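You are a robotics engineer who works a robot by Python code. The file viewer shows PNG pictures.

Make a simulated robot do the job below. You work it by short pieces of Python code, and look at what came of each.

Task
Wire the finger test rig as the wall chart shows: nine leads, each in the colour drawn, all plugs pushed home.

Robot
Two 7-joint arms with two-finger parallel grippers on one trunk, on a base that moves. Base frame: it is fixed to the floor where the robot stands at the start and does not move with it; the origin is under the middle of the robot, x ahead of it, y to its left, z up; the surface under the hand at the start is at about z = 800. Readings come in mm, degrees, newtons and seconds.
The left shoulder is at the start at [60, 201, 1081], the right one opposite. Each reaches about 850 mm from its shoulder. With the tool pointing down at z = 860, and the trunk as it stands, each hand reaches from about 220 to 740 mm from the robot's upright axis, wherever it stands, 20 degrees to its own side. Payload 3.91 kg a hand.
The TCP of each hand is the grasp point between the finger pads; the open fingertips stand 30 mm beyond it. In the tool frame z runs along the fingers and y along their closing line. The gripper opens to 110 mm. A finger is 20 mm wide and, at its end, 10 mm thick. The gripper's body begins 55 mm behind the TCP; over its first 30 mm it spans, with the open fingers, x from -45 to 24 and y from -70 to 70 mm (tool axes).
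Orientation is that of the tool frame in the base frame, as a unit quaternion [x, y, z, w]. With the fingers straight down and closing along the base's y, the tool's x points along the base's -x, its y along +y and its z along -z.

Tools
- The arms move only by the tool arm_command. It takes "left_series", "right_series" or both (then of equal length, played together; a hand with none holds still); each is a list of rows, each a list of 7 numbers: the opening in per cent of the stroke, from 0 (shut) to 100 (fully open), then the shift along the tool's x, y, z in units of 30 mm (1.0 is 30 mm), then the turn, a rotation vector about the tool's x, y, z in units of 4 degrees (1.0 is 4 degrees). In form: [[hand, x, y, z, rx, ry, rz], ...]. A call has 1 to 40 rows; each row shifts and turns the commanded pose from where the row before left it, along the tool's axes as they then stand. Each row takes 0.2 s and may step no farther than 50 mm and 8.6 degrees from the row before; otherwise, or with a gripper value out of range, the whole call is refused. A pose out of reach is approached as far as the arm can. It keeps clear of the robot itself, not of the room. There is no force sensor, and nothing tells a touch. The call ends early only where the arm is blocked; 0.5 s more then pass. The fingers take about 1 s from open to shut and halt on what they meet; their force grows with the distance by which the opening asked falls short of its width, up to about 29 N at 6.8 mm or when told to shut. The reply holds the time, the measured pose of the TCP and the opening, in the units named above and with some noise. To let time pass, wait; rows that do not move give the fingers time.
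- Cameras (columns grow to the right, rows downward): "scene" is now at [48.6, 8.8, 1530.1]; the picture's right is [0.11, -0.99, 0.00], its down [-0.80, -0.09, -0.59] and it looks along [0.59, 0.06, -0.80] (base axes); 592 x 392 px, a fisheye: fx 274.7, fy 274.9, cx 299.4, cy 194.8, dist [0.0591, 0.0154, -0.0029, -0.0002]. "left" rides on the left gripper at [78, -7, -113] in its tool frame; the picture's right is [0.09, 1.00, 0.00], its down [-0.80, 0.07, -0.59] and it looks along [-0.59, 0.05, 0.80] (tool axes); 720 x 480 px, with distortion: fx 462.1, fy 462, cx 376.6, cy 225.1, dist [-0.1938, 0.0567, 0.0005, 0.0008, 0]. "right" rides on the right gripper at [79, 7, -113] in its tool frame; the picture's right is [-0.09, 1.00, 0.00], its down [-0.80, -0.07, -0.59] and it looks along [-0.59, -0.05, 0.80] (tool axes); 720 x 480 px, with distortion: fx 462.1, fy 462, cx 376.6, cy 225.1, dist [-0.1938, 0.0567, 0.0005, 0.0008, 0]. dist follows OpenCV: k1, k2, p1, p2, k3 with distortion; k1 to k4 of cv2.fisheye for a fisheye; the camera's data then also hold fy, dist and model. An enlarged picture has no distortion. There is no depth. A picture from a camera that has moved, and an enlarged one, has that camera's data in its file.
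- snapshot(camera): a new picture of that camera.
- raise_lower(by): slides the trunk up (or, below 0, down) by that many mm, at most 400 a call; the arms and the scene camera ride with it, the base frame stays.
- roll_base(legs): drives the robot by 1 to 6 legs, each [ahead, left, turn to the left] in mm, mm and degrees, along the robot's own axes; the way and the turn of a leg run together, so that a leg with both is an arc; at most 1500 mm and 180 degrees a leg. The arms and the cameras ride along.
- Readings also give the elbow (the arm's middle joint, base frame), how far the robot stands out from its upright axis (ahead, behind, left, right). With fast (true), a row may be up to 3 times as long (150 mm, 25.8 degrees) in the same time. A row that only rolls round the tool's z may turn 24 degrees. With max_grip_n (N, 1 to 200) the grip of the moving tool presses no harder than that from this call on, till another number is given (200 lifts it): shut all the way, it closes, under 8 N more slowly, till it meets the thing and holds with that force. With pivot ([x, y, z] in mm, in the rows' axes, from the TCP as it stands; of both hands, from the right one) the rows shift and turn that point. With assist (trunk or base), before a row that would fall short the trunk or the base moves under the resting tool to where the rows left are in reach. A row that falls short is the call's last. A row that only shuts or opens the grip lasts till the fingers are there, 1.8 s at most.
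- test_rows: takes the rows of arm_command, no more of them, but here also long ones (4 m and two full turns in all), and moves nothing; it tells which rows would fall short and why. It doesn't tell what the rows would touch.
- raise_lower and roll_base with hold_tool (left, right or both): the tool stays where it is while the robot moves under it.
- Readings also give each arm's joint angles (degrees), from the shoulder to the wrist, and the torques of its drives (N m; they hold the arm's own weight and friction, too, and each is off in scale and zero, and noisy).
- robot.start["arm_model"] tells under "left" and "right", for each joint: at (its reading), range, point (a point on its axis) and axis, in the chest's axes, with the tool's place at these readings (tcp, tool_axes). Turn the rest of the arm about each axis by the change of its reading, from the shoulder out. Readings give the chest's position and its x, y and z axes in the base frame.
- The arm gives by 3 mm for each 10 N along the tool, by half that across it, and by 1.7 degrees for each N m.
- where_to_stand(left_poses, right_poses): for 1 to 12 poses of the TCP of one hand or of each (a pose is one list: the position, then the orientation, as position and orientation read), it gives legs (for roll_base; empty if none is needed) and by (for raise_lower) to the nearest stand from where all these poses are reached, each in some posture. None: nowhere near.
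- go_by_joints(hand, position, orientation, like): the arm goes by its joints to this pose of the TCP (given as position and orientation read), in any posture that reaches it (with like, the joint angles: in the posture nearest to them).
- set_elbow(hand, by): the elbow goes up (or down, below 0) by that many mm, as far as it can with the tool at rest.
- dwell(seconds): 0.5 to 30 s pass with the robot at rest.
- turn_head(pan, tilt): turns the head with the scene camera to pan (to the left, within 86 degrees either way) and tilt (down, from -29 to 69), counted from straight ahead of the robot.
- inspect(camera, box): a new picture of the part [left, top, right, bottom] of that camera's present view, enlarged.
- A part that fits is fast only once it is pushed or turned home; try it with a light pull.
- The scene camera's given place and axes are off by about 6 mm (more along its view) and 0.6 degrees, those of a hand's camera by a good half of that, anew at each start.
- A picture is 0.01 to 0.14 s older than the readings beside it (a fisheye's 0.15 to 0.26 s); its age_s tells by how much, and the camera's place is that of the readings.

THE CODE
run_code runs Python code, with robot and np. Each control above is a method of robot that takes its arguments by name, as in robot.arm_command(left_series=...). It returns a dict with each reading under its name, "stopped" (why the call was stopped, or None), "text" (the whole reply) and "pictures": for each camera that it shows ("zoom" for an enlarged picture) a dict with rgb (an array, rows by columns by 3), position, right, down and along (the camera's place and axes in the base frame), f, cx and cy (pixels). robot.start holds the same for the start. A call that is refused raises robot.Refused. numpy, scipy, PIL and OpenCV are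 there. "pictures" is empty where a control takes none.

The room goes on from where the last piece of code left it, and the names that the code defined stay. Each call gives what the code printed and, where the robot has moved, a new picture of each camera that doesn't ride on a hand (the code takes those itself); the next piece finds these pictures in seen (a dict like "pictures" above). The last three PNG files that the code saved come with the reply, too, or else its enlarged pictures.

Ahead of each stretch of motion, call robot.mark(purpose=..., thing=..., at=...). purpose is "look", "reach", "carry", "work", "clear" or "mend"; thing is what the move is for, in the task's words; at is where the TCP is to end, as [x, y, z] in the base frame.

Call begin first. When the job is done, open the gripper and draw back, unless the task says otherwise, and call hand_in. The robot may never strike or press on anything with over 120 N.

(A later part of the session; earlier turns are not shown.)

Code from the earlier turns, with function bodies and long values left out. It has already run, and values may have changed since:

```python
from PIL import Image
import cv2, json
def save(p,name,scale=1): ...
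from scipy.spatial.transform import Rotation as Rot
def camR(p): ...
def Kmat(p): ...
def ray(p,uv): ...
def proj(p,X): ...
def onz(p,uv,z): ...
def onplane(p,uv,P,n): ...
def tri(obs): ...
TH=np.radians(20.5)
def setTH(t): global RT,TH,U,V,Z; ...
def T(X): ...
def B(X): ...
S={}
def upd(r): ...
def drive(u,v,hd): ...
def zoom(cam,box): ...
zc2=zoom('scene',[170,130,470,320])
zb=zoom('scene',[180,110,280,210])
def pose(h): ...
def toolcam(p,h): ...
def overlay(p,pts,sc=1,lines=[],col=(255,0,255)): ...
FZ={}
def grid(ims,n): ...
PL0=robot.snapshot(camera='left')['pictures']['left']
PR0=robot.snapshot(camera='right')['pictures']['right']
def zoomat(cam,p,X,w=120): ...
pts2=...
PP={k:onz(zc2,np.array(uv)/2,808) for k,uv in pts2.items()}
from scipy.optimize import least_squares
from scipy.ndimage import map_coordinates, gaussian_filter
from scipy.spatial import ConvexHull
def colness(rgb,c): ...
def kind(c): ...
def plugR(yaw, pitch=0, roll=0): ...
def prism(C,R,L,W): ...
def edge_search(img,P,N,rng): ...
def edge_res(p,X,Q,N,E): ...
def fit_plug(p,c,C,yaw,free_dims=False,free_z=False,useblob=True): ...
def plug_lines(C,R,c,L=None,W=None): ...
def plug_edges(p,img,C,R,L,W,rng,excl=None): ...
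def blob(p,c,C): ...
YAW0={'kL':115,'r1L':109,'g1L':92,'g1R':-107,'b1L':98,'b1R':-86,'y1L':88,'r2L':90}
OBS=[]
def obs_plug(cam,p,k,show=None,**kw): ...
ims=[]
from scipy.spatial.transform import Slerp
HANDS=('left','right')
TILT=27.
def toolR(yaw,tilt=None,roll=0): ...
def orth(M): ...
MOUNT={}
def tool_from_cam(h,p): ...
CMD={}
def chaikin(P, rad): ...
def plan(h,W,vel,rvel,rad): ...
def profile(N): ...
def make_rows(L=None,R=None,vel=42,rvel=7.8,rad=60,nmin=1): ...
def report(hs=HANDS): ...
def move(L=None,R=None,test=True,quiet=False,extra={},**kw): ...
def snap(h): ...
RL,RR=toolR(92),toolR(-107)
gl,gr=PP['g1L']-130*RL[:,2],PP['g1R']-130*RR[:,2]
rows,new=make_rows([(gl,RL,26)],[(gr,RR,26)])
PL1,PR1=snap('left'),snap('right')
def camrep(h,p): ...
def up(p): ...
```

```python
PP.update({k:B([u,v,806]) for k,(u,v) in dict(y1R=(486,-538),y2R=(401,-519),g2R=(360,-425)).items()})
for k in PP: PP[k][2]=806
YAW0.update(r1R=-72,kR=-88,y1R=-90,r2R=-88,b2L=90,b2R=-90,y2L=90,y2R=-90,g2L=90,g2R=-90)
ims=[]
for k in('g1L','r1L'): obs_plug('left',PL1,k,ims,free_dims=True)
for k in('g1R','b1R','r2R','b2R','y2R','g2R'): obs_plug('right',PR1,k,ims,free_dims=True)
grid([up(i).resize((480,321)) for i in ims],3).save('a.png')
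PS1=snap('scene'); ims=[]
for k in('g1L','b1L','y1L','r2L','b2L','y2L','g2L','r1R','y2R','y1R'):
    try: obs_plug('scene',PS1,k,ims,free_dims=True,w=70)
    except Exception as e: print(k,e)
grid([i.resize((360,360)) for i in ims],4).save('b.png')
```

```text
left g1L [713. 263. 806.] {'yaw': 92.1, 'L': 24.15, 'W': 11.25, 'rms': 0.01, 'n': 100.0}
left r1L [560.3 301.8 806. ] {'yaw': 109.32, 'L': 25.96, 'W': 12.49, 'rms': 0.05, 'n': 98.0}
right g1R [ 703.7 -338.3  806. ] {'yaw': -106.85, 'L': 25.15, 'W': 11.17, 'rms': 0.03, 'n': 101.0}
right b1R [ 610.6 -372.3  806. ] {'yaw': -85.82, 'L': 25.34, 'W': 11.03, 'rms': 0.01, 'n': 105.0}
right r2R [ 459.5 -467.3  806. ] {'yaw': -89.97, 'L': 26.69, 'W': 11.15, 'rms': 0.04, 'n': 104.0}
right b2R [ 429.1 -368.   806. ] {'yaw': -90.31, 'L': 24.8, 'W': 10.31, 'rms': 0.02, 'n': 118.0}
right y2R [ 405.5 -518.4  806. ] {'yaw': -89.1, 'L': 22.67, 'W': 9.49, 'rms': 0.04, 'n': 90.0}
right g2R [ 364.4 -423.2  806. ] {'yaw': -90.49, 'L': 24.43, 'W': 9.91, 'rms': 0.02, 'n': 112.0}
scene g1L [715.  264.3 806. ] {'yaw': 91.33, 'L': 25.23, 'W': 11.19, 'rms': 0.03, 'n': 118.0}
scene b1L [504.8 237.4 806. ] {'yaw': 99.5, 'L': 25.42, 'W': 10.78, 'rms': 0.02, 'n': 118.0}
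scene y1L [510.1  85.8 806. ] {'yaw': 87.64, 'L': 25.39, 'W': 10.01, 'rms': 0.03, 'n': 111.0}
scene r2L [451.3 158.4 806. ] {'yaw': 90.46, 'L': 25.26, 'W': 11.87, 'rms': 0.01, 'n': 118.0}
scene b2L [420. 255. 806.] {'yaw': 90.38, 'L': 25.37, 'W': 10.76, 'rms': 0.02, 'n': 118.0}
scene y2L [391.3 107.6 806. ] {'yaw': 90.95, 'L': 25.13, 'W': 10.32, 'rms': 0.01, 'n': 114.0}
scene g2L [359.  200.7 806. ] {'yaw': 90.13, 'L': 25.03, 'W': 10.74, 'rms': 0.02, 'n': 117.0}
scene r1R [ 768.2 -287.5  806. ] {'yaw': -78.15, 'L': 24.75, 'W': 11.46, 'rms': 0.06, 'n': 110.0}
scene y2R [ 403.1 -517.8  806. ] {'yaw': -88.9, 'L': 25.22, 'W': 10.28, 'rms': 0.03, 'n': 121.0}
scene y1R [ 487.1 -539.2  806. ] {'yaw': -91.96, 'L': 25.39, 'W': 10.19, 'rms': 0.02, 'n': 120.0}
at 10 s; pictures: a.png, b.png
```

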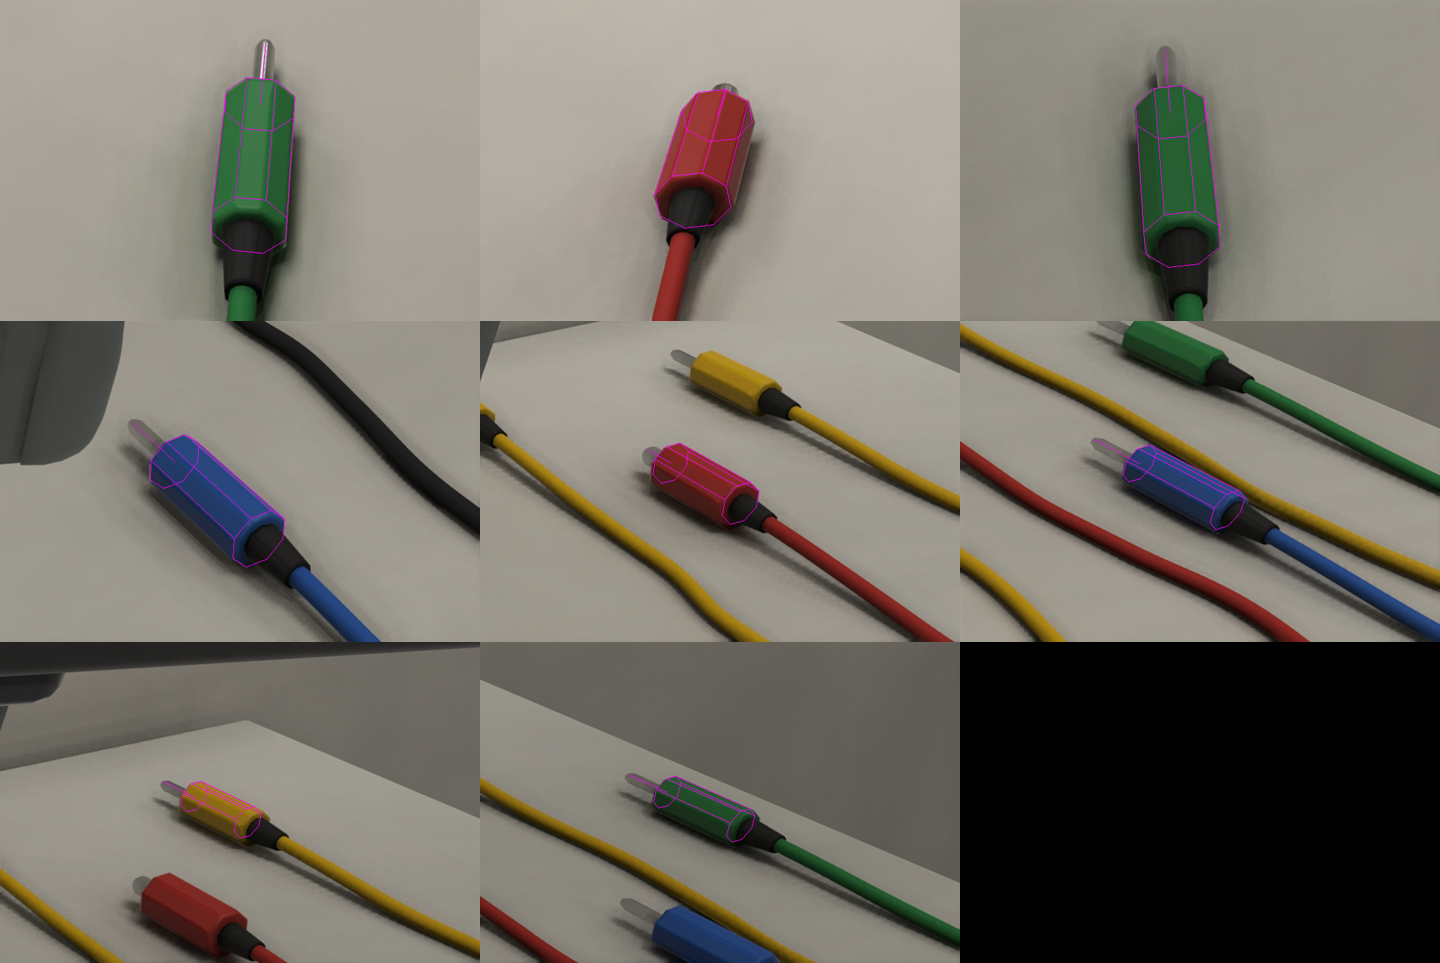

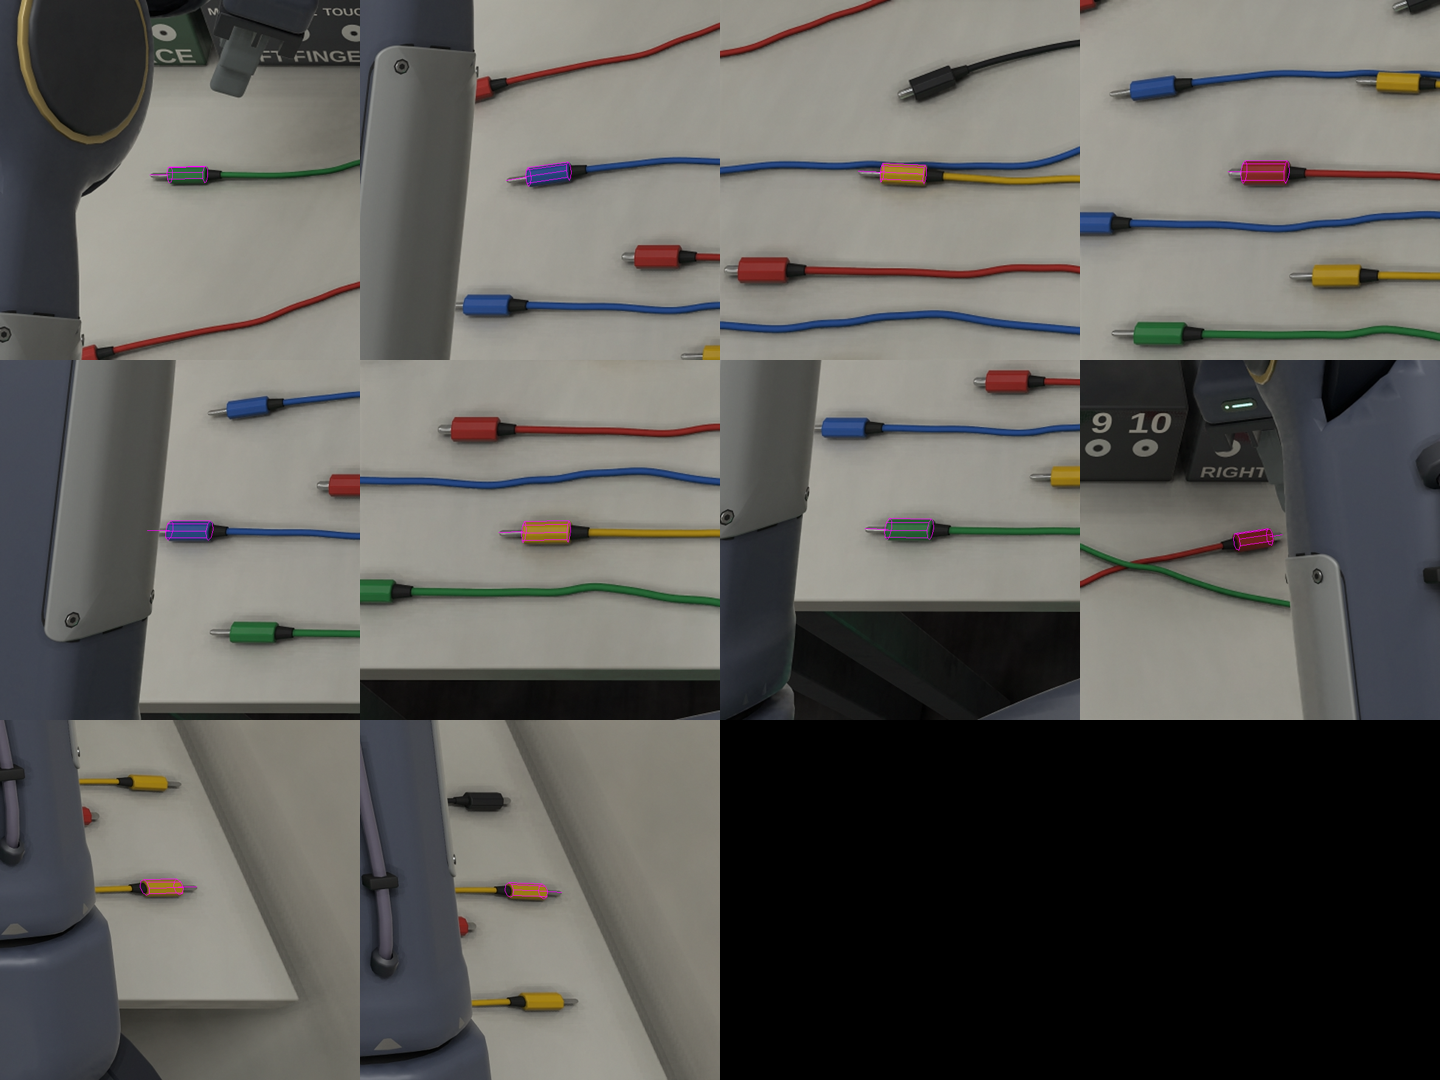

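```python
DIM={'thin':[25.3,11.0,14.,3.6],'thick':[25.3,12.3,9.7,5.5]}
OB=[]  # cam, picture, name, uv
for cam,z,k,uv in OBS:
    f=fit_plug(z,k[0],PP[k],YAW0[k]); OB.append((cam,z,k,f['uv'])); YAW0[k]=f['yaw'] if cam!='scene' else YAW0[k]
for k,uv in pts2.items():
    if k in('g1R','b1R','r1L','b2R','r2R'): OB.append(('scene',zc2,k,np.array(uv)/2-.25))
FING=[('left',-1,1,(388,91)),('left',-1,-1,(408,234)),('left',1,1,(291,165)),('left',1,-1,(247,297)),('right',-1,1,(392,162)),('right',-1,-1,(436,297)),('right',1,1,(299,88)),('right',1,-1,(278,232))]
CAL={c:np.zeros(6) for c in('left','right','scene')}
def fix(cam,p,cal=None,dv=None):
    c=CAL[cam] if cal is None else cal; R=orth(camR(p)); q=dict(p)
    pos=np.array(p['position'])+R@c[:3]; R=R@Rot.from_rotvec(np.radians(c[3:])).as_matrix()
    if dv is not None: pos=pos+dv[:3]; R=Rot.from_rotvec(np.radians(dv[3:])).as_matrix()@R
    q['position']=pos; q['right'],q['down'],q['along']=R.T; return q
def mountcam(h,p):
    q=dict(p); q['position']=MOUNT[h][0]; q['right'],q['down'],q['along']=MOUNT[h][1].T; return q
def vid(cam,p): return (cam,)+tuple(np.round(p['position'],0))
def bundle(OB,sv=.4,sr=.03,verbose=True):
    names=sorted({o[2] for o in OB}); views=sorted({vid(o[0],o[1]) for o in OB if o[0]!='scene'}); cams=['left','right','scene']
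    x0=np.r_[np.zeros(18),800,2,0,0,np.concatenate([PP[k][:2] for k in names]),np.zeros(6*len(views))]
    def un(x):
        return {c:x[6*i:6*i+6] for i,c in enumerate(cams)},x[18],x[19:22],{k:np.r_[x[22+2*i:24+2*i],x[18]+DIM[kind(k[0])][1]/2] for i,k in enumerate(names)},{v:x[22+2*len(names)+6*i:][:6] for i,v in enumerate(views)}
    def f(x):
        cal,zt,fg,P,dv=un(x); r=[]
        for cam,p,k,uv in OB:
            q=fix(cam,p,cal[cam],dv.get(vid(cam,p))); d=(P[k]-q['position'])@q['along']
            r+=list((proj(q,P[k])-uv)*d/q['f']/(1.0 if p is zc2 else .35))
        for h,s,e,uv in FING:
            q=fix(h,mountcam(h,FZ[h,s]),cal[h]); r+=list((proj(q,[e*(10-fg[1]),s*(55+fg[0]),30-fg[2]])-uv)/8/.3)
        r+=[(fg[0]-1.5)/1.5,fg[1]/.7,fg[2]/.7]
        for c in cams: r+=list(cal[c]/(np.array([2,2,3.5,.25,.25,.25])*(2 if c=='scene' else 1)))
        for v in views: r+=list(dv[v]/[sv,sv,sv,sr,sr,sr])
        return np.array(r)
    s=least_squares(f,x0,loss='soft_l1',f_scale=2); cal,zt,fg,P,dv=un(s.x); sd=np.sqrt(np.diag(np.linalg.inv(s.jac.T@s.jac)))
    if verbose:
        for i,c in enumerate(cams): print(c,np.round(cal[c],2).tolist(),'+-',np.round(sd[6*i:6*i+6],2).tolist())
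        print('table',zt,sd[18],'finger',fg,'cost',s.cost,len(s.fun)-len(x0))
        for v in views: print(v[0],np.round(dv[v],2).tolist())
        print(np.round(s.fun[:2*len(OB)+16],1))
    return cal,zt,P
cal,zt,P_=bundle(OB)
for k in P_: print(k,T(P_[k]))
```

```text
left [-0.59, -0.74, 3.54, -0.24, -0.09, 0.09] +- [0.36, 0.5, 0.71, 0.11, 0.1, 0.09]
right [-0.33, 1.09, 4.44, 0.08, -0.17, -0.11] +- [0.31, 0.51, 0.65, 0.12, 0.08, 0.07]
scene [0.27, 1.32, 4.52, 0.13, -0.14, -0.31] +- [2.36, 2.39, 1.18, 0.17, 0.14, 0.07]
table 801.4447781952958 0.918405026260578 finger [0.7 0.4 0.1] cost 11.240133052065914 47
left [0.05, 0.08, -0.05, 0.01, -0.0, -0.0]
left [-0.04, 0.09, -0.14, 0.0, -0.01, 0.0]
right [0.09, -0.14, 0.17, -0.0, -0.0, 0.0]
right [-0.09, -0.03, 0.05, 0.0, 0.0, -0.0]
[ 0.4 -0.3 -0.5  0.3 -0.8 -0.3  0.5  0.1  0.4  0.3  0.1 -0.1 -0.2  0.2 -1.   0.5  0.8 -0.3  0.6  0.7 -0.6 -0.9  0.2  0.1 -0.3  0.3  0.1 -0.9 -0.1  0.7 -0.1
 -0.   0.   0.   0.  -0.4 -0.1 -1.1 -0.3  1.   0.5  0.3 -0.  -0.  -0.  -0.  -0.  -0.   0.  -0.   0.1 -0.1  0.  -0.  -0.3  0.2  0.3  1.1 -0.7 -0.5  0.8  0.6
 -0.6 -0.6 -0.2 -0.4 -0.3 -0.2  0.4  0.2 -0.   0.5  0.2 -0.2  0.4 -0.6 -0.2  0.3  0.   0.2]
b1L [504.6 236.4 806.9]
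b1R [ 609.1 -373.4  806.9]
b2L [419.9 253.2 806.9]
b2R [ 429.2 -368.7  806.9]
g1L [713.4 264.4 806.9]
g1R [ 701.5 -339.8  806.9]
g2L [359.6 198.7 806.9]
g2R [ 366.  -422.4  806.9]
r1L [563.4 302.7 807.6]
r1R [ 768.7 -283.4  807.6]
r2L [451.  157.  807.6]
r2R [ 462.  -465.1  807.6]
y1L [510.6  85.8 806.9]
y1R [ 491.1 -535.6  806.9]
y2L [392.6 106.6 806.9]
y2R [ 407.4 -514.6  806.9]
at 10 s; pictures: none, as the robot has not moved
```

```python
CAL.update(cal); ZT=zt
for k in P_: PP[k]=P_[k]
ims=[];FZ2={}
for h in HANDS:
    z=zoom(h,[310,115,450,208]); FZ2[h]=z; q=fix(h,mountcam(h,z)); w=S[h+'_gripper_width']/2+.7
    ims.append(overlay(q,[],2,[[[9.6,s*w,-20],[9.6,s*w,29.9],[-9.6,s*w,29.9],[-9.6,s*w,-20]] for s in(1,-1)]))
grid(ims,1).save('a.png')
```

```text
at 10 s; pictures: a.png
```

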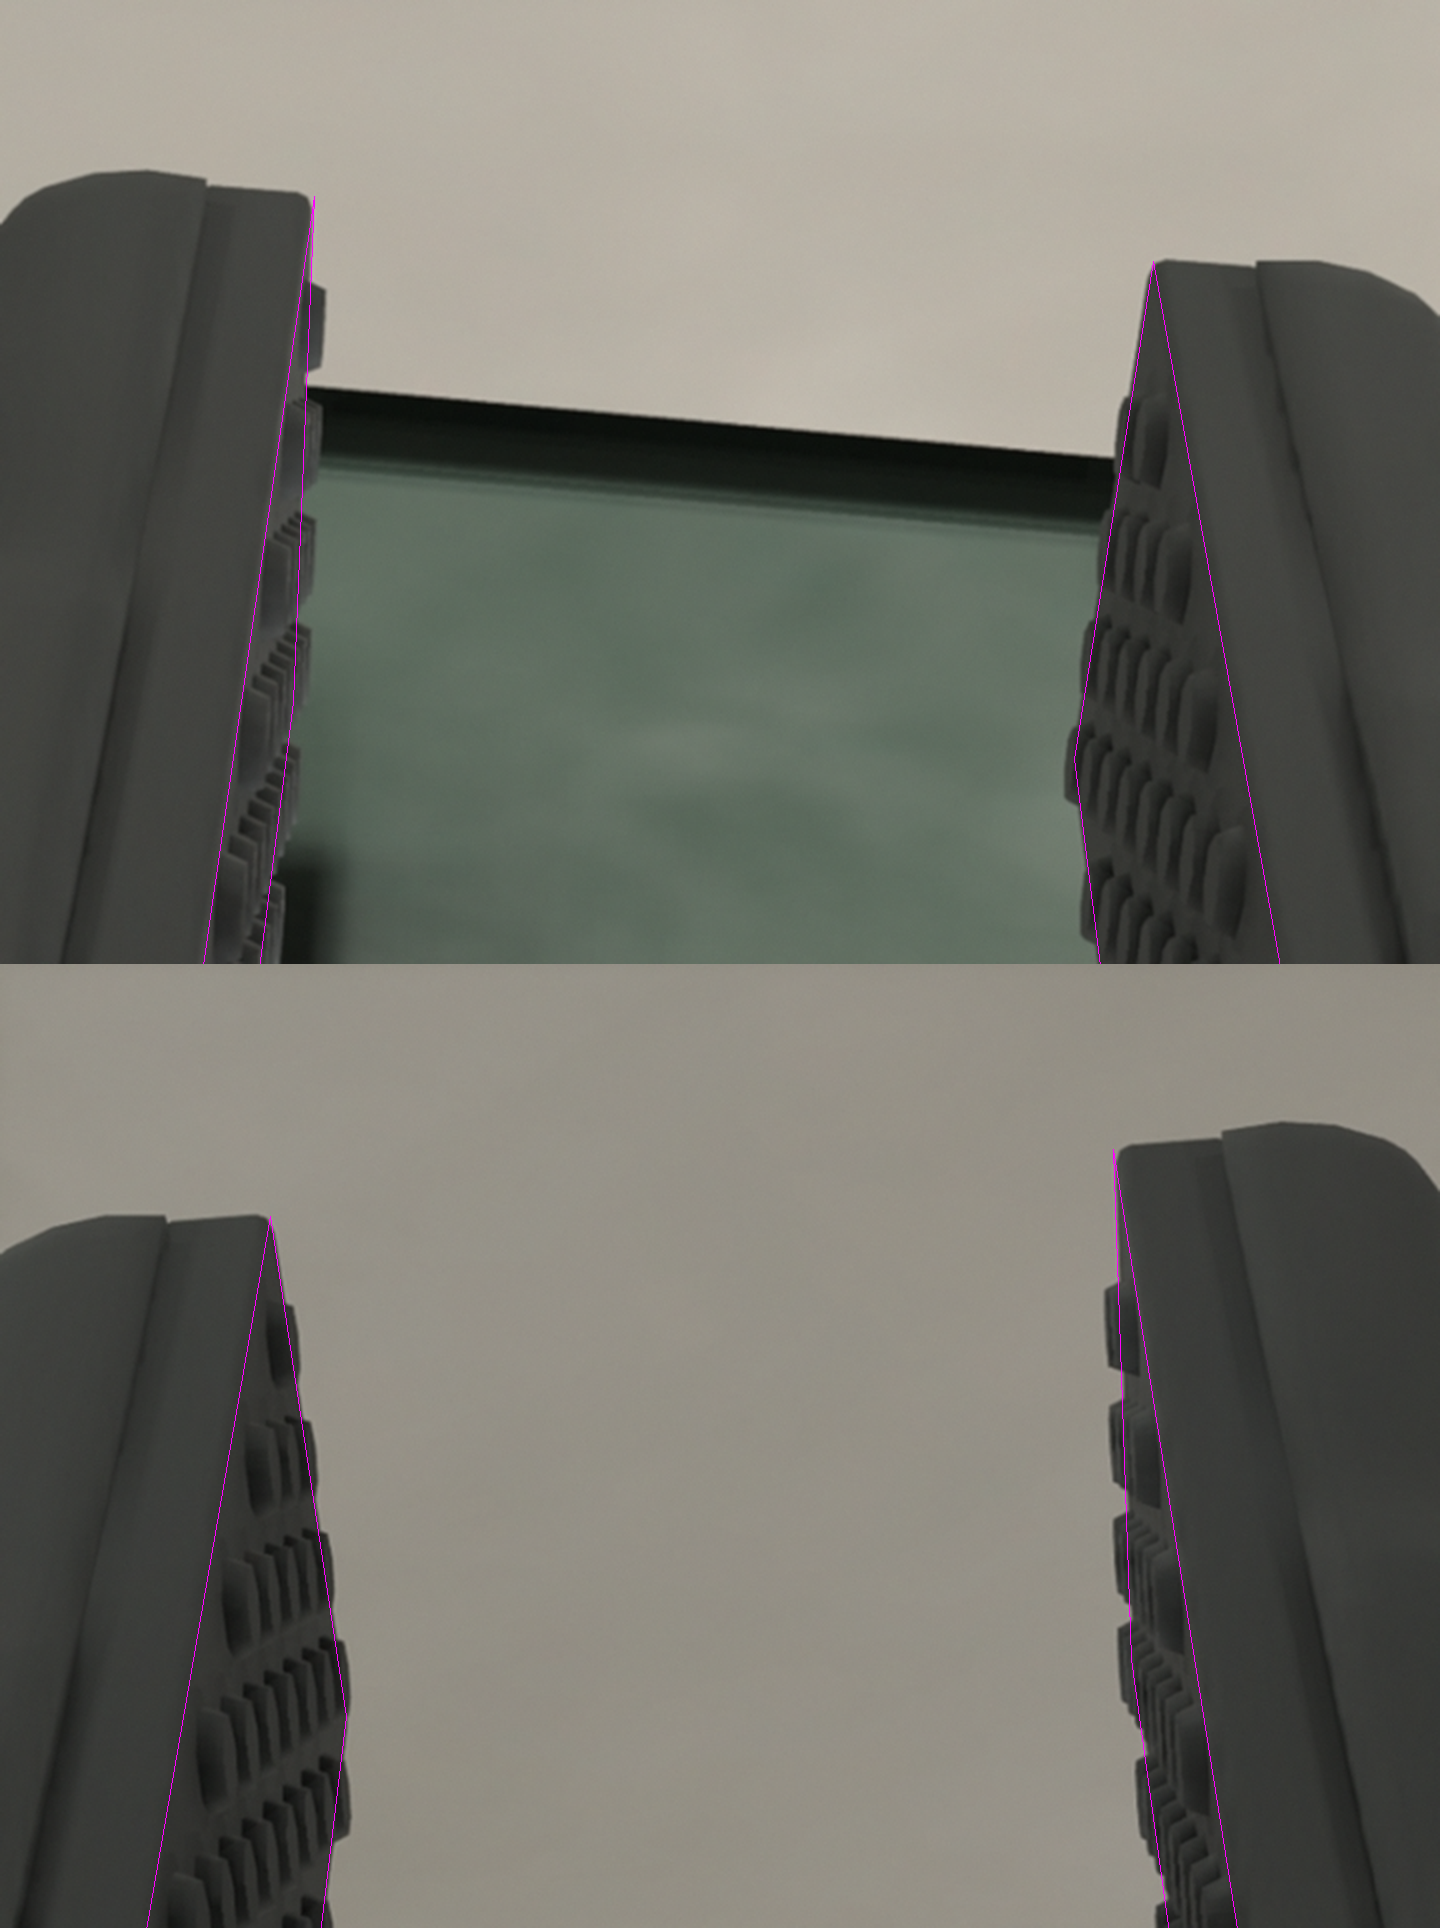

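```python
LAST={}
def sync(hs=HANDS,quiet=False):
    for h in hs:
        p=snap(h); LAST[h]=p
        if not quiet: camrep(h,p)
        P,R=tool_from_cam(h,p); CMD[h][0]=P+30*R[:,2]; CMD[h][1]=R
sync(quiet=True)
def graspG(k):
    f=plugR(YAW0[k])[:,0]; G=PP[k]-0.5*f; G[2]=ZT+1.0+10*np.sin(np.radians(TILT)); return G,toolR(YAW0[k])
print(YAW0['g1L'],YAW0['g1R'])
(gl,RL),(gr,RR)=graspG('g1L'),graspG('g1R')
move([(gl-35*RL[:,2],RL,24)],[(gr-35*RR[:,2],RR,24)],vel=30)
sync()
def look_plug(h,k,ims=None,w=120,add=True):
    z=zoomat(h,fix(h,LAST[h]),PP[k],w); q=fix(h,z); f=fit_plug(q,k[0],PP[k],YAW0[k])
    print(h,k,T(f['C']),'shift',T(f['C']-PP[k]),{a:round(float(f[a]),2) for a in('yaw','rms','n')})
    if ims is not None: ims.append(up(overlay(q,[],1,plug_lines(f['C'],plugR(f['yaw']),k[0]))))
    if add: OB.append((h,z,k,f['uv']))
    return f
ims=[]
for h,k in(('left','g1L'),('left','r1L'),('right','g1R'),('right','b1R')):
    try: look_plug(h,k,ims,w=150)
    except Exception as e: print(k,e)
grid(ims,2).save('b.png'); grid([up(LAST['left']),up(LAST['right'])],2).save('a.png')
cal,zt,P_=bundle(OB)
```

```text
92.1978607514563 -106.75923384878912
rows 4 t 11.0
left G [714.3 247.9 836.2] err [ 0.3 -0.1 -2. ] rot [-0.2 -0.1 -0.2] w 24.0 elbow [ 442.  179. 1201.] j [-14, 73, -8, 51, -42, 68, 113]
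right G [ 704.6 -325.   839.9] err [-1.6 -0.9  1.7] rot [-0.3  0.5 -0.3] w 24.0 elbow [ 492. -199. 1251.] j [-7, 61, -33, 70, -20, 60, 119]
left cam-derived err [-0.2 -0.4 -1.7] [-0.18, -0.08, -0.06]
right cam-derived err [-0.5 -0.4  2.8] [-0.17, 0.4, -0.13]
left g1L [713.5 260.8 806.9] shift [ 0.1 -3.6  0. ] {'yaw': 92.25, 'rms': 0.08, 'n': 87.0}
left r1L [564.7 299.9 807.6] shift [ 1.3 -2.8  0. ] {'yaw': 109.37, 'rms': 0.13, 'n': 85.0}
right g1R [ 702.  -339.5  806.9] shift [0.5 0.3 0. ] {'yaw': -107.13, 'rms': 0.05, 'n': 88.0}
right b1R [ 609.7 -373.4  806.9] shift [0.6 0.  0. ] {'yaw': -87.0, 'rms': 0.19, 'n': 101.0}
left [-0.53, -0.52, 4.14, -0.13, -0.11, 0.1] +- [0.34, 0.49, 0.65, 0.1, 0.09, 0.08]
right [-0.2, 1.22, 5.05, 0.18, -0.21, -0.11] +- [0.31, 0.5, 0.59, 0.1, 0.08, 0.06]
scene [0.43, 1.82, 4.88, 0.11, -0.12, -0.29] +- [2.36, 2.4, 1.1, 0.16, 0.14, 0.07]
table 800.392566666835 0.7414320031709822 finger [0.6 0.5 0.1] cost 16.117224707929758 55
left [0.09, 0.11, -0.04, 0.01, -0.01, -0.0]
left [-0.12, 0.47, 0.49, 0.01, 0.0, -0.0]
left [0.04, -0.27, -0.54, -0.01, -0.01, 0.0]
right [0.04, -0.27, 0.11, -0.01, -0.0, 0.0]
right [0.07, -0.03, 0.03, 0.0, -0.0, 0.0]
right [-0.13, 0.03, -0.05, 0.0, 0.0, -0.0]
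[ 0.5 -0.4 -0.8  0.5 -0.8 -0.2  0.7  0.1  0.4  0.3  0.  -0.  -0.2  0.  -1.3  0.4  0.8 -0.4  0.7 -0.1 -0.5 -1.2  0.2 -0.1  0.   0.3  0.1 -0.9 -0.1  0.6 -0.1
  0.2 -0.   0.   0.1 -0.3 -0.1 -1.1 -0.3  0.9  0.5  0.3 -0.  -0.  -0.  -0.  -0.  -0.  -0.  -0.   0.  -0.1  0.  -0.  -0.2  0.1  0.1  1.1 -0.5 -0.5  0.8  0.6
 -0.5 -0.4 -0.   1.7 -0.2 -0.1 -0.1  0.1 -0.1 -0.3 -0.2 -0.5 -0.3 -0.2  0.4  0.  -0.   0.4  0.3 -0.1  0.4 -0.5 -0.2  0.4  0.1  0.3]
at 11 s; pictures: scene, b.png, a.png
```

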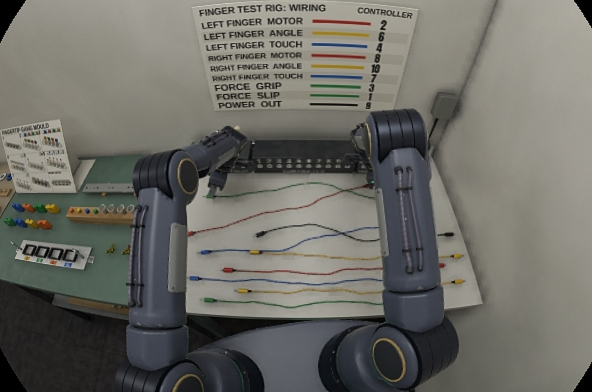

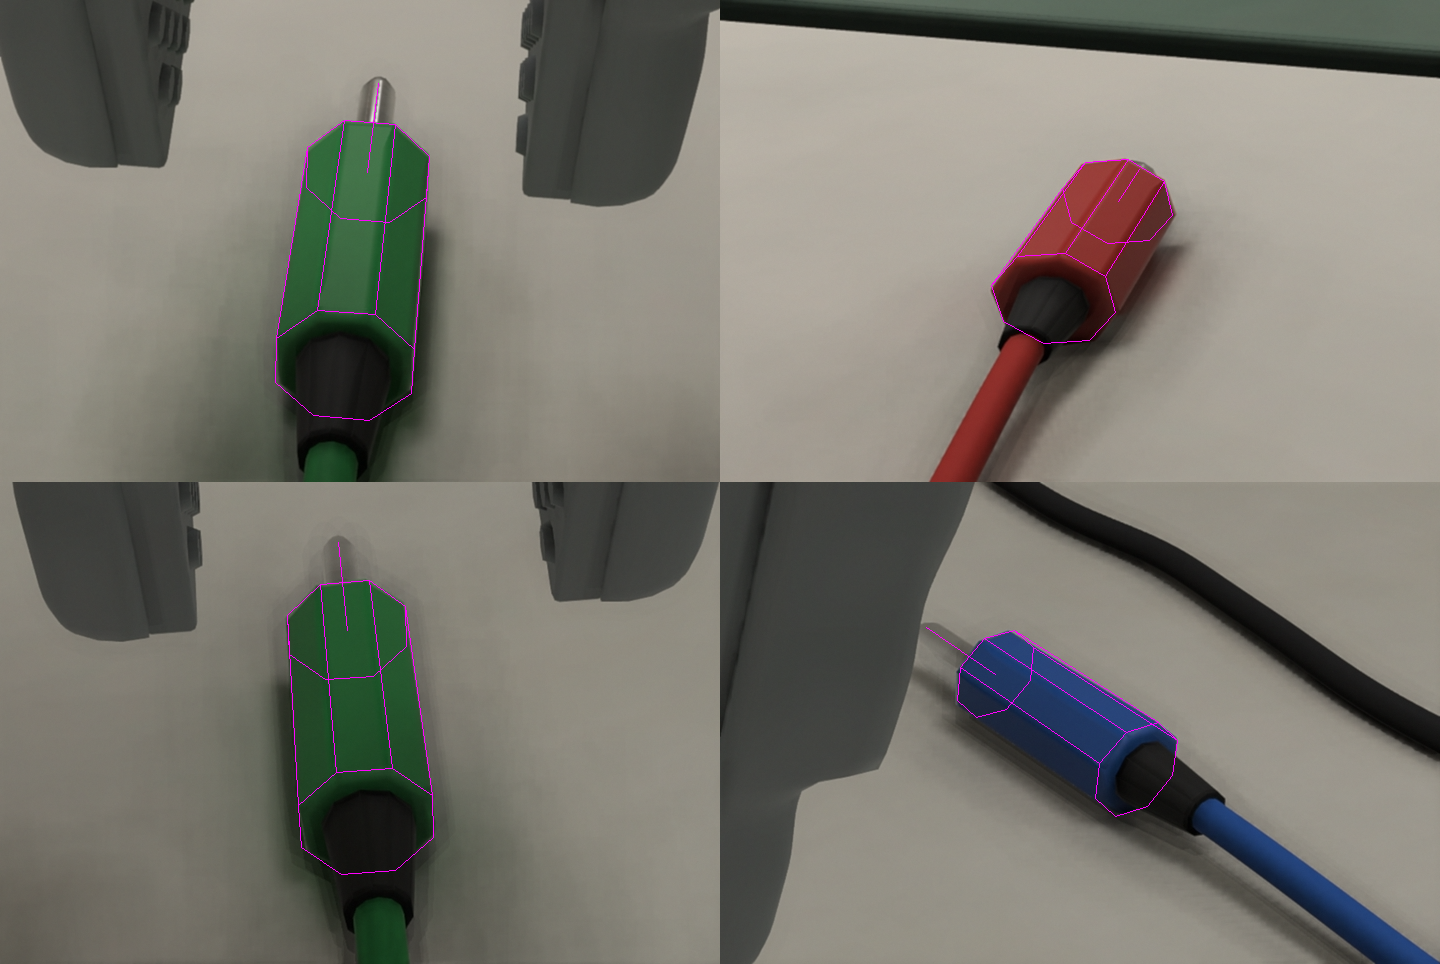

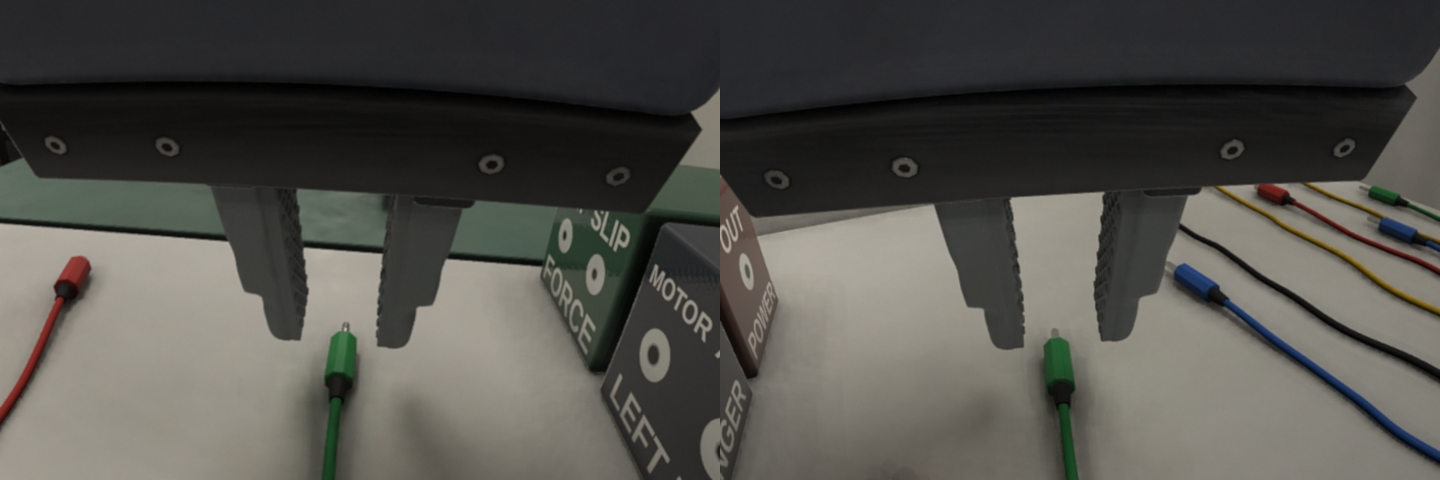

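```python
SV={'grip':343.5,'slip':300.5,'lm':245,'la':202.5,'lt':160,'rm':-272.6,'ra':-315,'rt':-357.8,'out':-435}
SV.update({str(i+1):96.8-34.4*i for i in range(10)})
SK={k:B([832,v,833]) for k,v in SV.items()}; RR_=9.5
def circ(C,r,a): return C+r*(np.outer(np.cos(a),V)+np.outer(np.sin(a),Z))
def fit_ring(p,C,r=None,free='vzr',search=8,excl=None):
    g=gaussian_filter(p['rgb'][...,0].astype(float),.8); r=r or RR_; C=np.array(C,float)
    sc=p['f']/((C-p['position'])@p['along']); a=np.linspace(0,2*np.pi,72,endpoint=False)
    def samp(C,r):
        q=proj(p,circ(C,r,a)); return map_coordinates(g,[q[:,1],q[:,0]],order=1,mode='nearest')
    if search:
        gs=np.arange(-search,search+.1,.75)
        _,dv,dz=max((np.mean(np.sort(samp(C+V*i+Z*j,r-1.2)-samp(C+V*i+Z*j,r+1.2))[8:]),i,j) for i in gs for j in gs); C=C+V*dv+Z*dz
    hi=np.percentile(samp(C,r-2),70); lo=np.percentile(samp(C,r+1.5),40); img=(g-lo)/(hi-lo)
    x=np.r_[T(C),r]; fr=['uvzr'.index(c) for c in free]
    for rng in(2,1,.6):
        P=proj(p,circ(B(x[:3]),x[3],a)); t=np.roll(P,-1,0)-np.roll(P,1,0); N=np.c_[t[:,1],-t[:,0]]; N/=np.linalg.norm(N,axis=1)[:,None]; N*=np.sign(((P-P.mean(0))*N).sum(1))[:,None]
        Q,ok=edge_search(img,P,N,max(rng*sc,1.5))
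        Qi=Q-N*.5*sc; Qo=Q+N*.4*sc
        ok&=(abs(map_coordinates(img,[Qi[:,1],Qi[:,0]],order=1,mode='nearest')-1)<.35)&(abs(map_coordinates(img,[Qo[:,1],Qo[:,0]],order=1,mode='nearest'))<.3)
        if excl is not None: ok&=~np.array([excl(q) for q in Q])
        if ok.sum()<10: return None
        def f(y):
            z=x.copy();z[fr]=y; return ((proj(p,circ(B(z[:3]),z[3],a[ok]))-Q[ok])*N[ok]).sum(1)/sc
        s=least_squares(f,x[fr],loss='cauchy',f_scale=.1); x[fr]=s.x
    return dict(C=B(x[:3]),r=x[3],n=int(ok.sum()),rms=float(np.median(abs(s.fun))),uv=proj(p,B(x[:3])),Q=Q[ok],N=N[ok],a=a[ok])
def ring_lines(f): return [circ(f['C'],f['r'],np.linspace(0,2*np.pi,40)),np.array([f['C']-V,f['C']+V]),np.array([f['C']-Z,f['C']+Z])]
RB=[];ims=[]
def look_ring(cam,z,k,ims=None,**kw):
    q=fix(cam,z); f=fit_ring(q,SK[k],**kw)
    if f is None: print(cam,k,'none'); return None
    print(cam,k,T(f['C']),'r %.2f n %d rms %.2f'%(f['r'],f['n'],f['rms']))
    if ims is not None: ims.append(overlay(q,[],1,ring_lines(f)))
    return f
for h,k in(('left','grip'),('left','slip'),('left','lm'),('right','out')):
    z=zoomat(h,fix(h,LAST[h]),SK[k],140); f=look_ring(h,z,k,ims)
    if f: RB.append((h,z,k,f))
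grid([up(i) for i in ims],2).save('a.png')
for k in('grip','slip','lm','la','lt','1','2'):
    f=look_ring('scene',zb,k); RB.append(('scene',zb,k,f))
PS=snap('scene'); ims=[]
for ks in(('1','2','3','4','5'),('6','7','8','9','10')):
    z=zoomat('scene',PS,SK[ks[2]],70); Ls=[]
    for k in ks:
        f=look_ring('scene',z,k)
        if f: RB.append(('scene',z,k,f)); Ls+=ring_lines(f)
    ims.append(overlay(fix('scene',z),[],1.2,Ls))
grid(ims,2).save('b.png')
```

```text
left grip none
left slip none
left lm [832.  252.4 827.7] r 10.07 n 72 rms 0.05
right out [ 832.  -429.1  835.5] r 9.24 n 72 rms 0.06
scene grip [832.  345.2 828.4] r 9.16 n 72 rms 0.06
scene slip [832.  302.3 828.9] r 9.16 n 72 rms 0.05
scene lm [832.  244.1 829.5] r 9.15 n 72 rms 0.06
scene la [832.  201.4 830. ] r 9.10 n 72 rms 0.04
scene lt [832.  158.6 830.5] r 9.12 n 72 rms 0.05
scene 1 [832.   98.7 831.1] r 9.09 n 72 rms 0.04
scene 2 [832.   64.3 831.5] r 9.11 n 72 rms 0.06
scene 1 [832.   99.3 830.3] r 9.11 n 72 rms 0.04
scene 2 [832.   64.8 830.7] r 9.15 n 72 rms 0.06
scene 3 [832.   30.4 831.2] r 9.10 n 72 rms 0.04
scene 4 [832.   -4.  831.6] r 9.15 n 72 rms 0.05
scene 5 [832.  -38.4 832. ] r 9.09 n 72 rms 0.04
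scene 6 [832.  -72.8 832.4] r 9.06 n 72 rms 0.04
scene 7 [ 832.  -107.1  832.8] r 9.12 n 72 rms 0.05
scene 8 [ 832.  -141.3  833.2] r 9.06 n 72 rms 0.04
scene 9 [ 832.  -175.5  833.7] r 9.11 n 72 rms 0.05
scene 10 [ 832.  -209.6  834.1] r 9.07 n 54 rms 0.03
at 11 s; pictures: a.png, b.png
```

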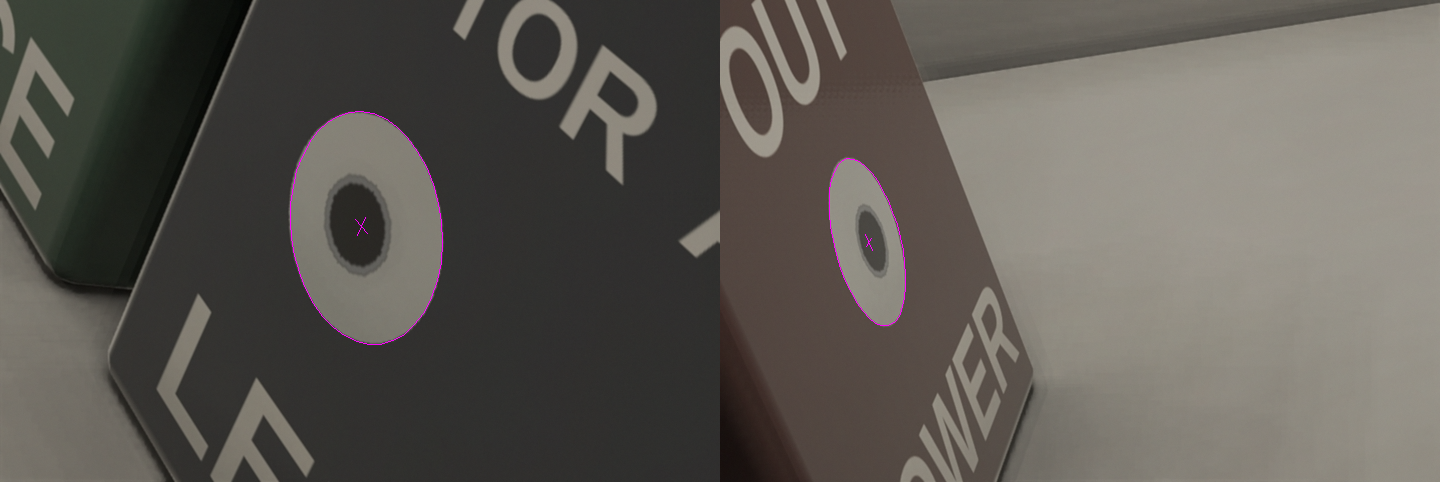

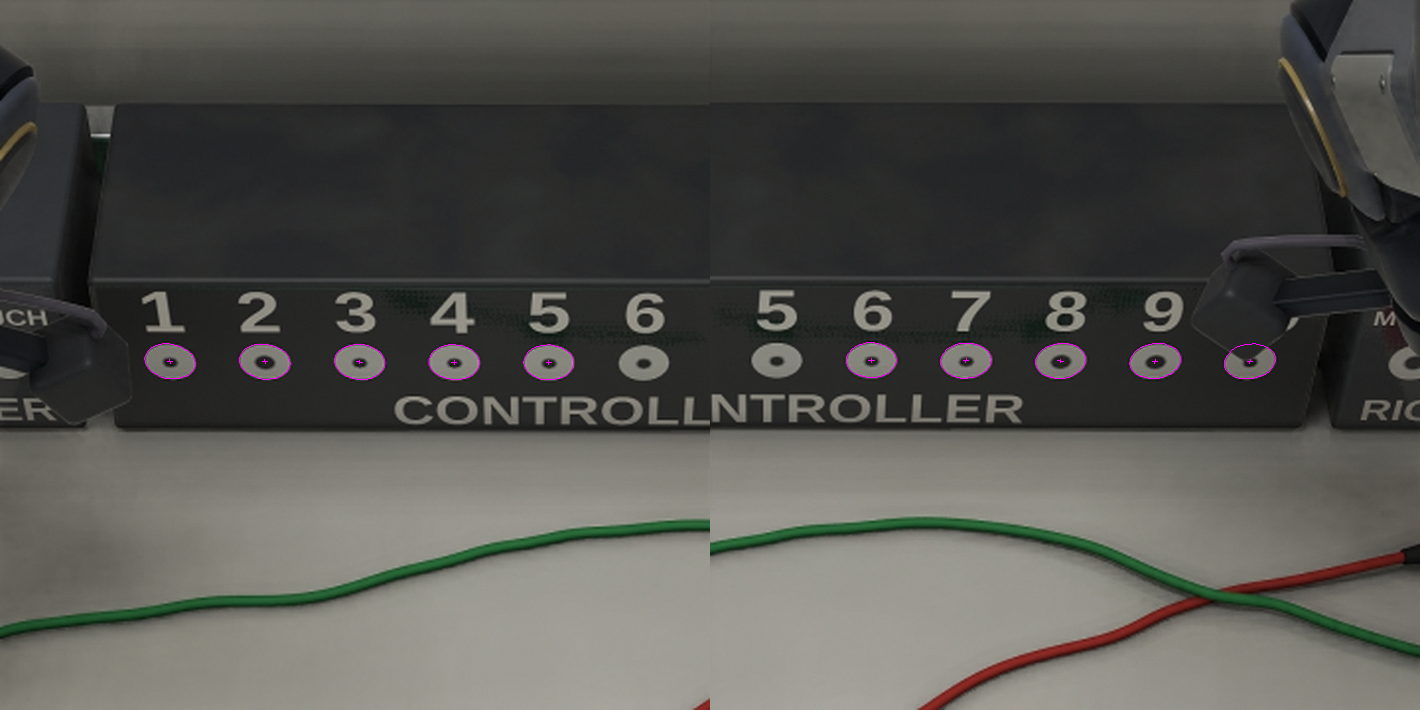

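```python
def retheta(t):
    d=t-np.degrees(TH); setTH(np.radians(t))
    for k in YAW0: YAW0[k]-=d
for cam,z,k,f in RB:
    if cam=='scene': SK[k]=onplane(fix(cam,z),f['uv'],B([826.5,0,0]),Rot.from_euler('z',.65,degrees=True).apply(U))
retheta(21.15)
for k in SK: print(k,T(SK[k]),end='; ')
for k in('rm','ra','rt','out'): SK[k]=B([826.5,SV[k]*.988-8+(5 if k=='out' else 0),837])
RR_=9.0; RB=[r for r in RB if r[0]=='scene']; ims=[]
for h,k in(('left','grip'),('left','slip'),('left','lm'),('right','out')):
    z=zoomat(h,fix(h,LAST[h]),SK[k],140); f=look_ring(h,z,k,ims,search=12)
    if f: RB.append((h,z,k,f))
grid([up(i) for i in ims],2).save('a.png')
def vid(cam,p): return (cam,)+tuple(np.round(p['position'],1))
def bundle(OB,RB,sv=.9,sr=.04,verbose=True):
    names=sorted({o[2] for o in OB}); sn=sorted({o[2] for o in RB}); views=sorted({vid(o[0],o[1]) for o in OB+RB}); cams=['left','right','scene']
    n1=26+2*len(names); n2=n1+len(sn)
    x0=np.r_[np.concatenate([CAL[c] for c in cams]),ZT,.7,.4,.1,T(SK['3'])[0],0,SK['3'][2],RR_,np.concatenate([PP[k][:2] for k in names]),[T(SK[k])[1] for k in sn],np.zeros(6*len(views))]
    def un(x):
        return ({c:x[6*i:6*i+6] for i,c in enumerate(cams)},x[18],x[19:22],{k:np.r_[x[26+2*i:28+2*i],x[18]+DIM[kind(k[0])][1]/2] for i,k in enumerate(names)},
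          {k:B([x[22]-np.radians(x[23])*x[n1+i],x[n1+i],x[24]]) for i,k in enumerate(sn)},{v:x[n2+6*i:][:6] for i,v in enumerate(views)})
    def f(x):
        cal,zt,fg,P,Sx,dv=un(x); r=[]
        for cam,p,k,uv in OB:
            q=fix(cam,p,cal[cam],dv.get(vid(cam,p))); d=(P[k]-q['position'])@q['along']
            r+=list((proj(q,P[k])-uv)*d/q['f']/(1.0 if p is zc2 else .3))
        for cam,p,k,g in RB:
            q=fix(cam,p,cal[cam],dv.get(vid(cam,p))); d=(Sx[k]-q['position'])@q['along']; sl=slice(0,None,6)
            r+=list(((proj(q,circ(Sx[k],x[25],g['a'][sl]))-g['Q'][sl])*g['N'][sl]).sum(1)*d/q['f']/(.3 if cam=='scene' else .15))
        for h,s,e,uv in FING:
            q=fix(h,mountcam(h,FZ[h,s]),cal[h]); r+=list((proj(q,[e*(10-fg[1]),s*(55+fg[0]),30-fg[2]])-uv)/8/.3)
        r+=[(fg[0]-.7)/.15,fg[1]/.7,fg[2]/.7]
        for c in cams: r+=list(cal[c]/(np.array([2,2,3.5,.25,.25,.25])*(2 if c=='scene' else 1)))
        for v in views: r+=list(dv[v]/[sv,sv,sv,sr,sr,sr])
        return np.array(r)
    s=least_squares(f,x0,loss='soft_l1',f_scale=2,max_nfev=15); cal,zt,fg,P,Sx,dv=un(s.x); sd=np.sqrt(np.diag(np.linalg.inv(s.jac.T@s.jac)))
    if verbose:
        for i,c in enumerate(cams): print(c,np.round(cal[c],2).tolist(),'+-',np.round(sd[6*i:6*i+6],2).tolist())
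        print('table',zt,sd[18],'finger',fg,'cost',s.cost,len(s.fun)-len(x0)); print('face u,yaw,z,r',np.round(s.x[22:26],2).tolist(),np.round(sd[22:26],2).tolist())
        for v in views: print(v,np.round(T(dv[v][:3]),2).tolist(),np.round(dv[v][3:],2).tolist())
        print({k:round(float(T(Sx[k])[1]),1) for k in sn})
    return dict(cal=cal,zt=zt,P=P,S=Sx,dv=dv,x=s.x)
bn=bundle(OB,RB)
```

```text
grip [826.4 330.4 838.1]; slip [826.4 288.3 838.1]; lm [826.4 231.2 838. ]; la [826.4 189.2 838. ]; lt [826.4 147.  838. ]; rm [ 828.9 -282.   833. ]; ra [ 828.4 -324.4  833. ]; rt [ 827.9 -367.2  833. ]; out [ 827.  -444.4  833. ]; 1 [826.4  88.5 837.2]; 2 [826.4  54.4 837.2]; 3 [826.4  20.3 837.2]; 4 [826.4 -13.8 837.2]; 5 [826.4 -47.8 837.3]; 6 [826.4 -82.  837.3]; 7 [ 826.4 -116.1  837.3]; 8 [ 826.4 -150.1  837.3]; 9 [ 826.4 -184.2  837.3]; 10 [ 826.4 -218.2  837.3]; left grip [826.4 333.7 835.7] r 9.30 n 62 rms 0.01
left slip [826.4 290.7 835.5] r 9.28 n 72 rms 0.01
left lm [826.4 232.5 835.4] r 9.23 n 72 rms 0.02
right out [ 826.5 -436.8  836.2] r 9.26 n 72 rms 0.01
left [-0.47, -0.44, 3.84, -0.1, -0.13, 0.07] +- [0.35, 0.48, 0.63, 0.09, 0.1, 0.08]
right [-0.49, 1.14, 4.9, 0.15, -0.12, -0.07] +- [0.36, 0.51, 0.61, 0.12, 0.1, 0.07]
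scene [1.03, 0.46, 4.41, 0.02, -0.16, -0.27] +- [2.05, 2.14, 1.52, 0.13, 0.13, 0.06]
table 800.3537540699456 0.8933071141975635 finger [ 0.7  0.5 -0. ] cost 17.920306853216687 283
face u,yaw,z,r [824.42, -0.04, 838.13, 9.03] [0.65, 0.08, 0.98, 0.03]
('left', np.float64(211.1), np.float64(367.8), np.float64(1283.3)) [0.39, 0.37, -0.17] [0.01, -0.01, -0.01]
('left', np.float64(639.8), np.float64(360.8), np.float64(928.9)) [0.29, 0.67, 0.85] [0.0, -0.01, 0.01]
('left', np.float64(653.9), np.float64(320.6), np.float64(1014.7)) [-0.13, 0.09, -0.9] [-0.0, -0.01, 0.0]
('right', np.float64(400.2), np.float64(88.7), np.float64(1188.1)) [-0.06, -1.1, 0.23] [-0.01, 0.0, -0.0]
('right', np.float64(768.9), np.float64(119.3), np.float64(1014.1)) [-0.15, 0.04, 0.19] [0.0, 0.01, 0.0]
('right', np.float64(773.7), np.float64(79.2), np.float64(931.8)) [-0.39, -0.07, -0.13] [0.0, 0.0, -0.0]
('scene', np.float64(164.4), np.float64(11.0), np.float64(1532.1)) [-0.12, 0.2, -0.12] [-0.01, 0.0, 0.02]
('scene', np.float64(167.4), np.float64(11.2), np.float64(1532.0)) [0.05, -0.14, -0.02] [0.01, -0.0, -0.01]
('scene', np.float64(167.4), np.float64(11.2), np.float64(1533.1)) [0.09, -0.11, 0.07] [0.0, -0.0, -0.01]
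{'1': 87.5, '10': -218.6, '2': 53.5, '3': 19.4, '4': -14.6, '5': -48.6, '6': -82.7, '7': -116.7, '8': -150.7, '9': -184.6, 'grip': 329.7, 'la': 188.6, 'lm': 230.6, 'lt': 146.5, 'out': -431.6, 'slip': 287.6}
at 11 s; pictures: a.png
```

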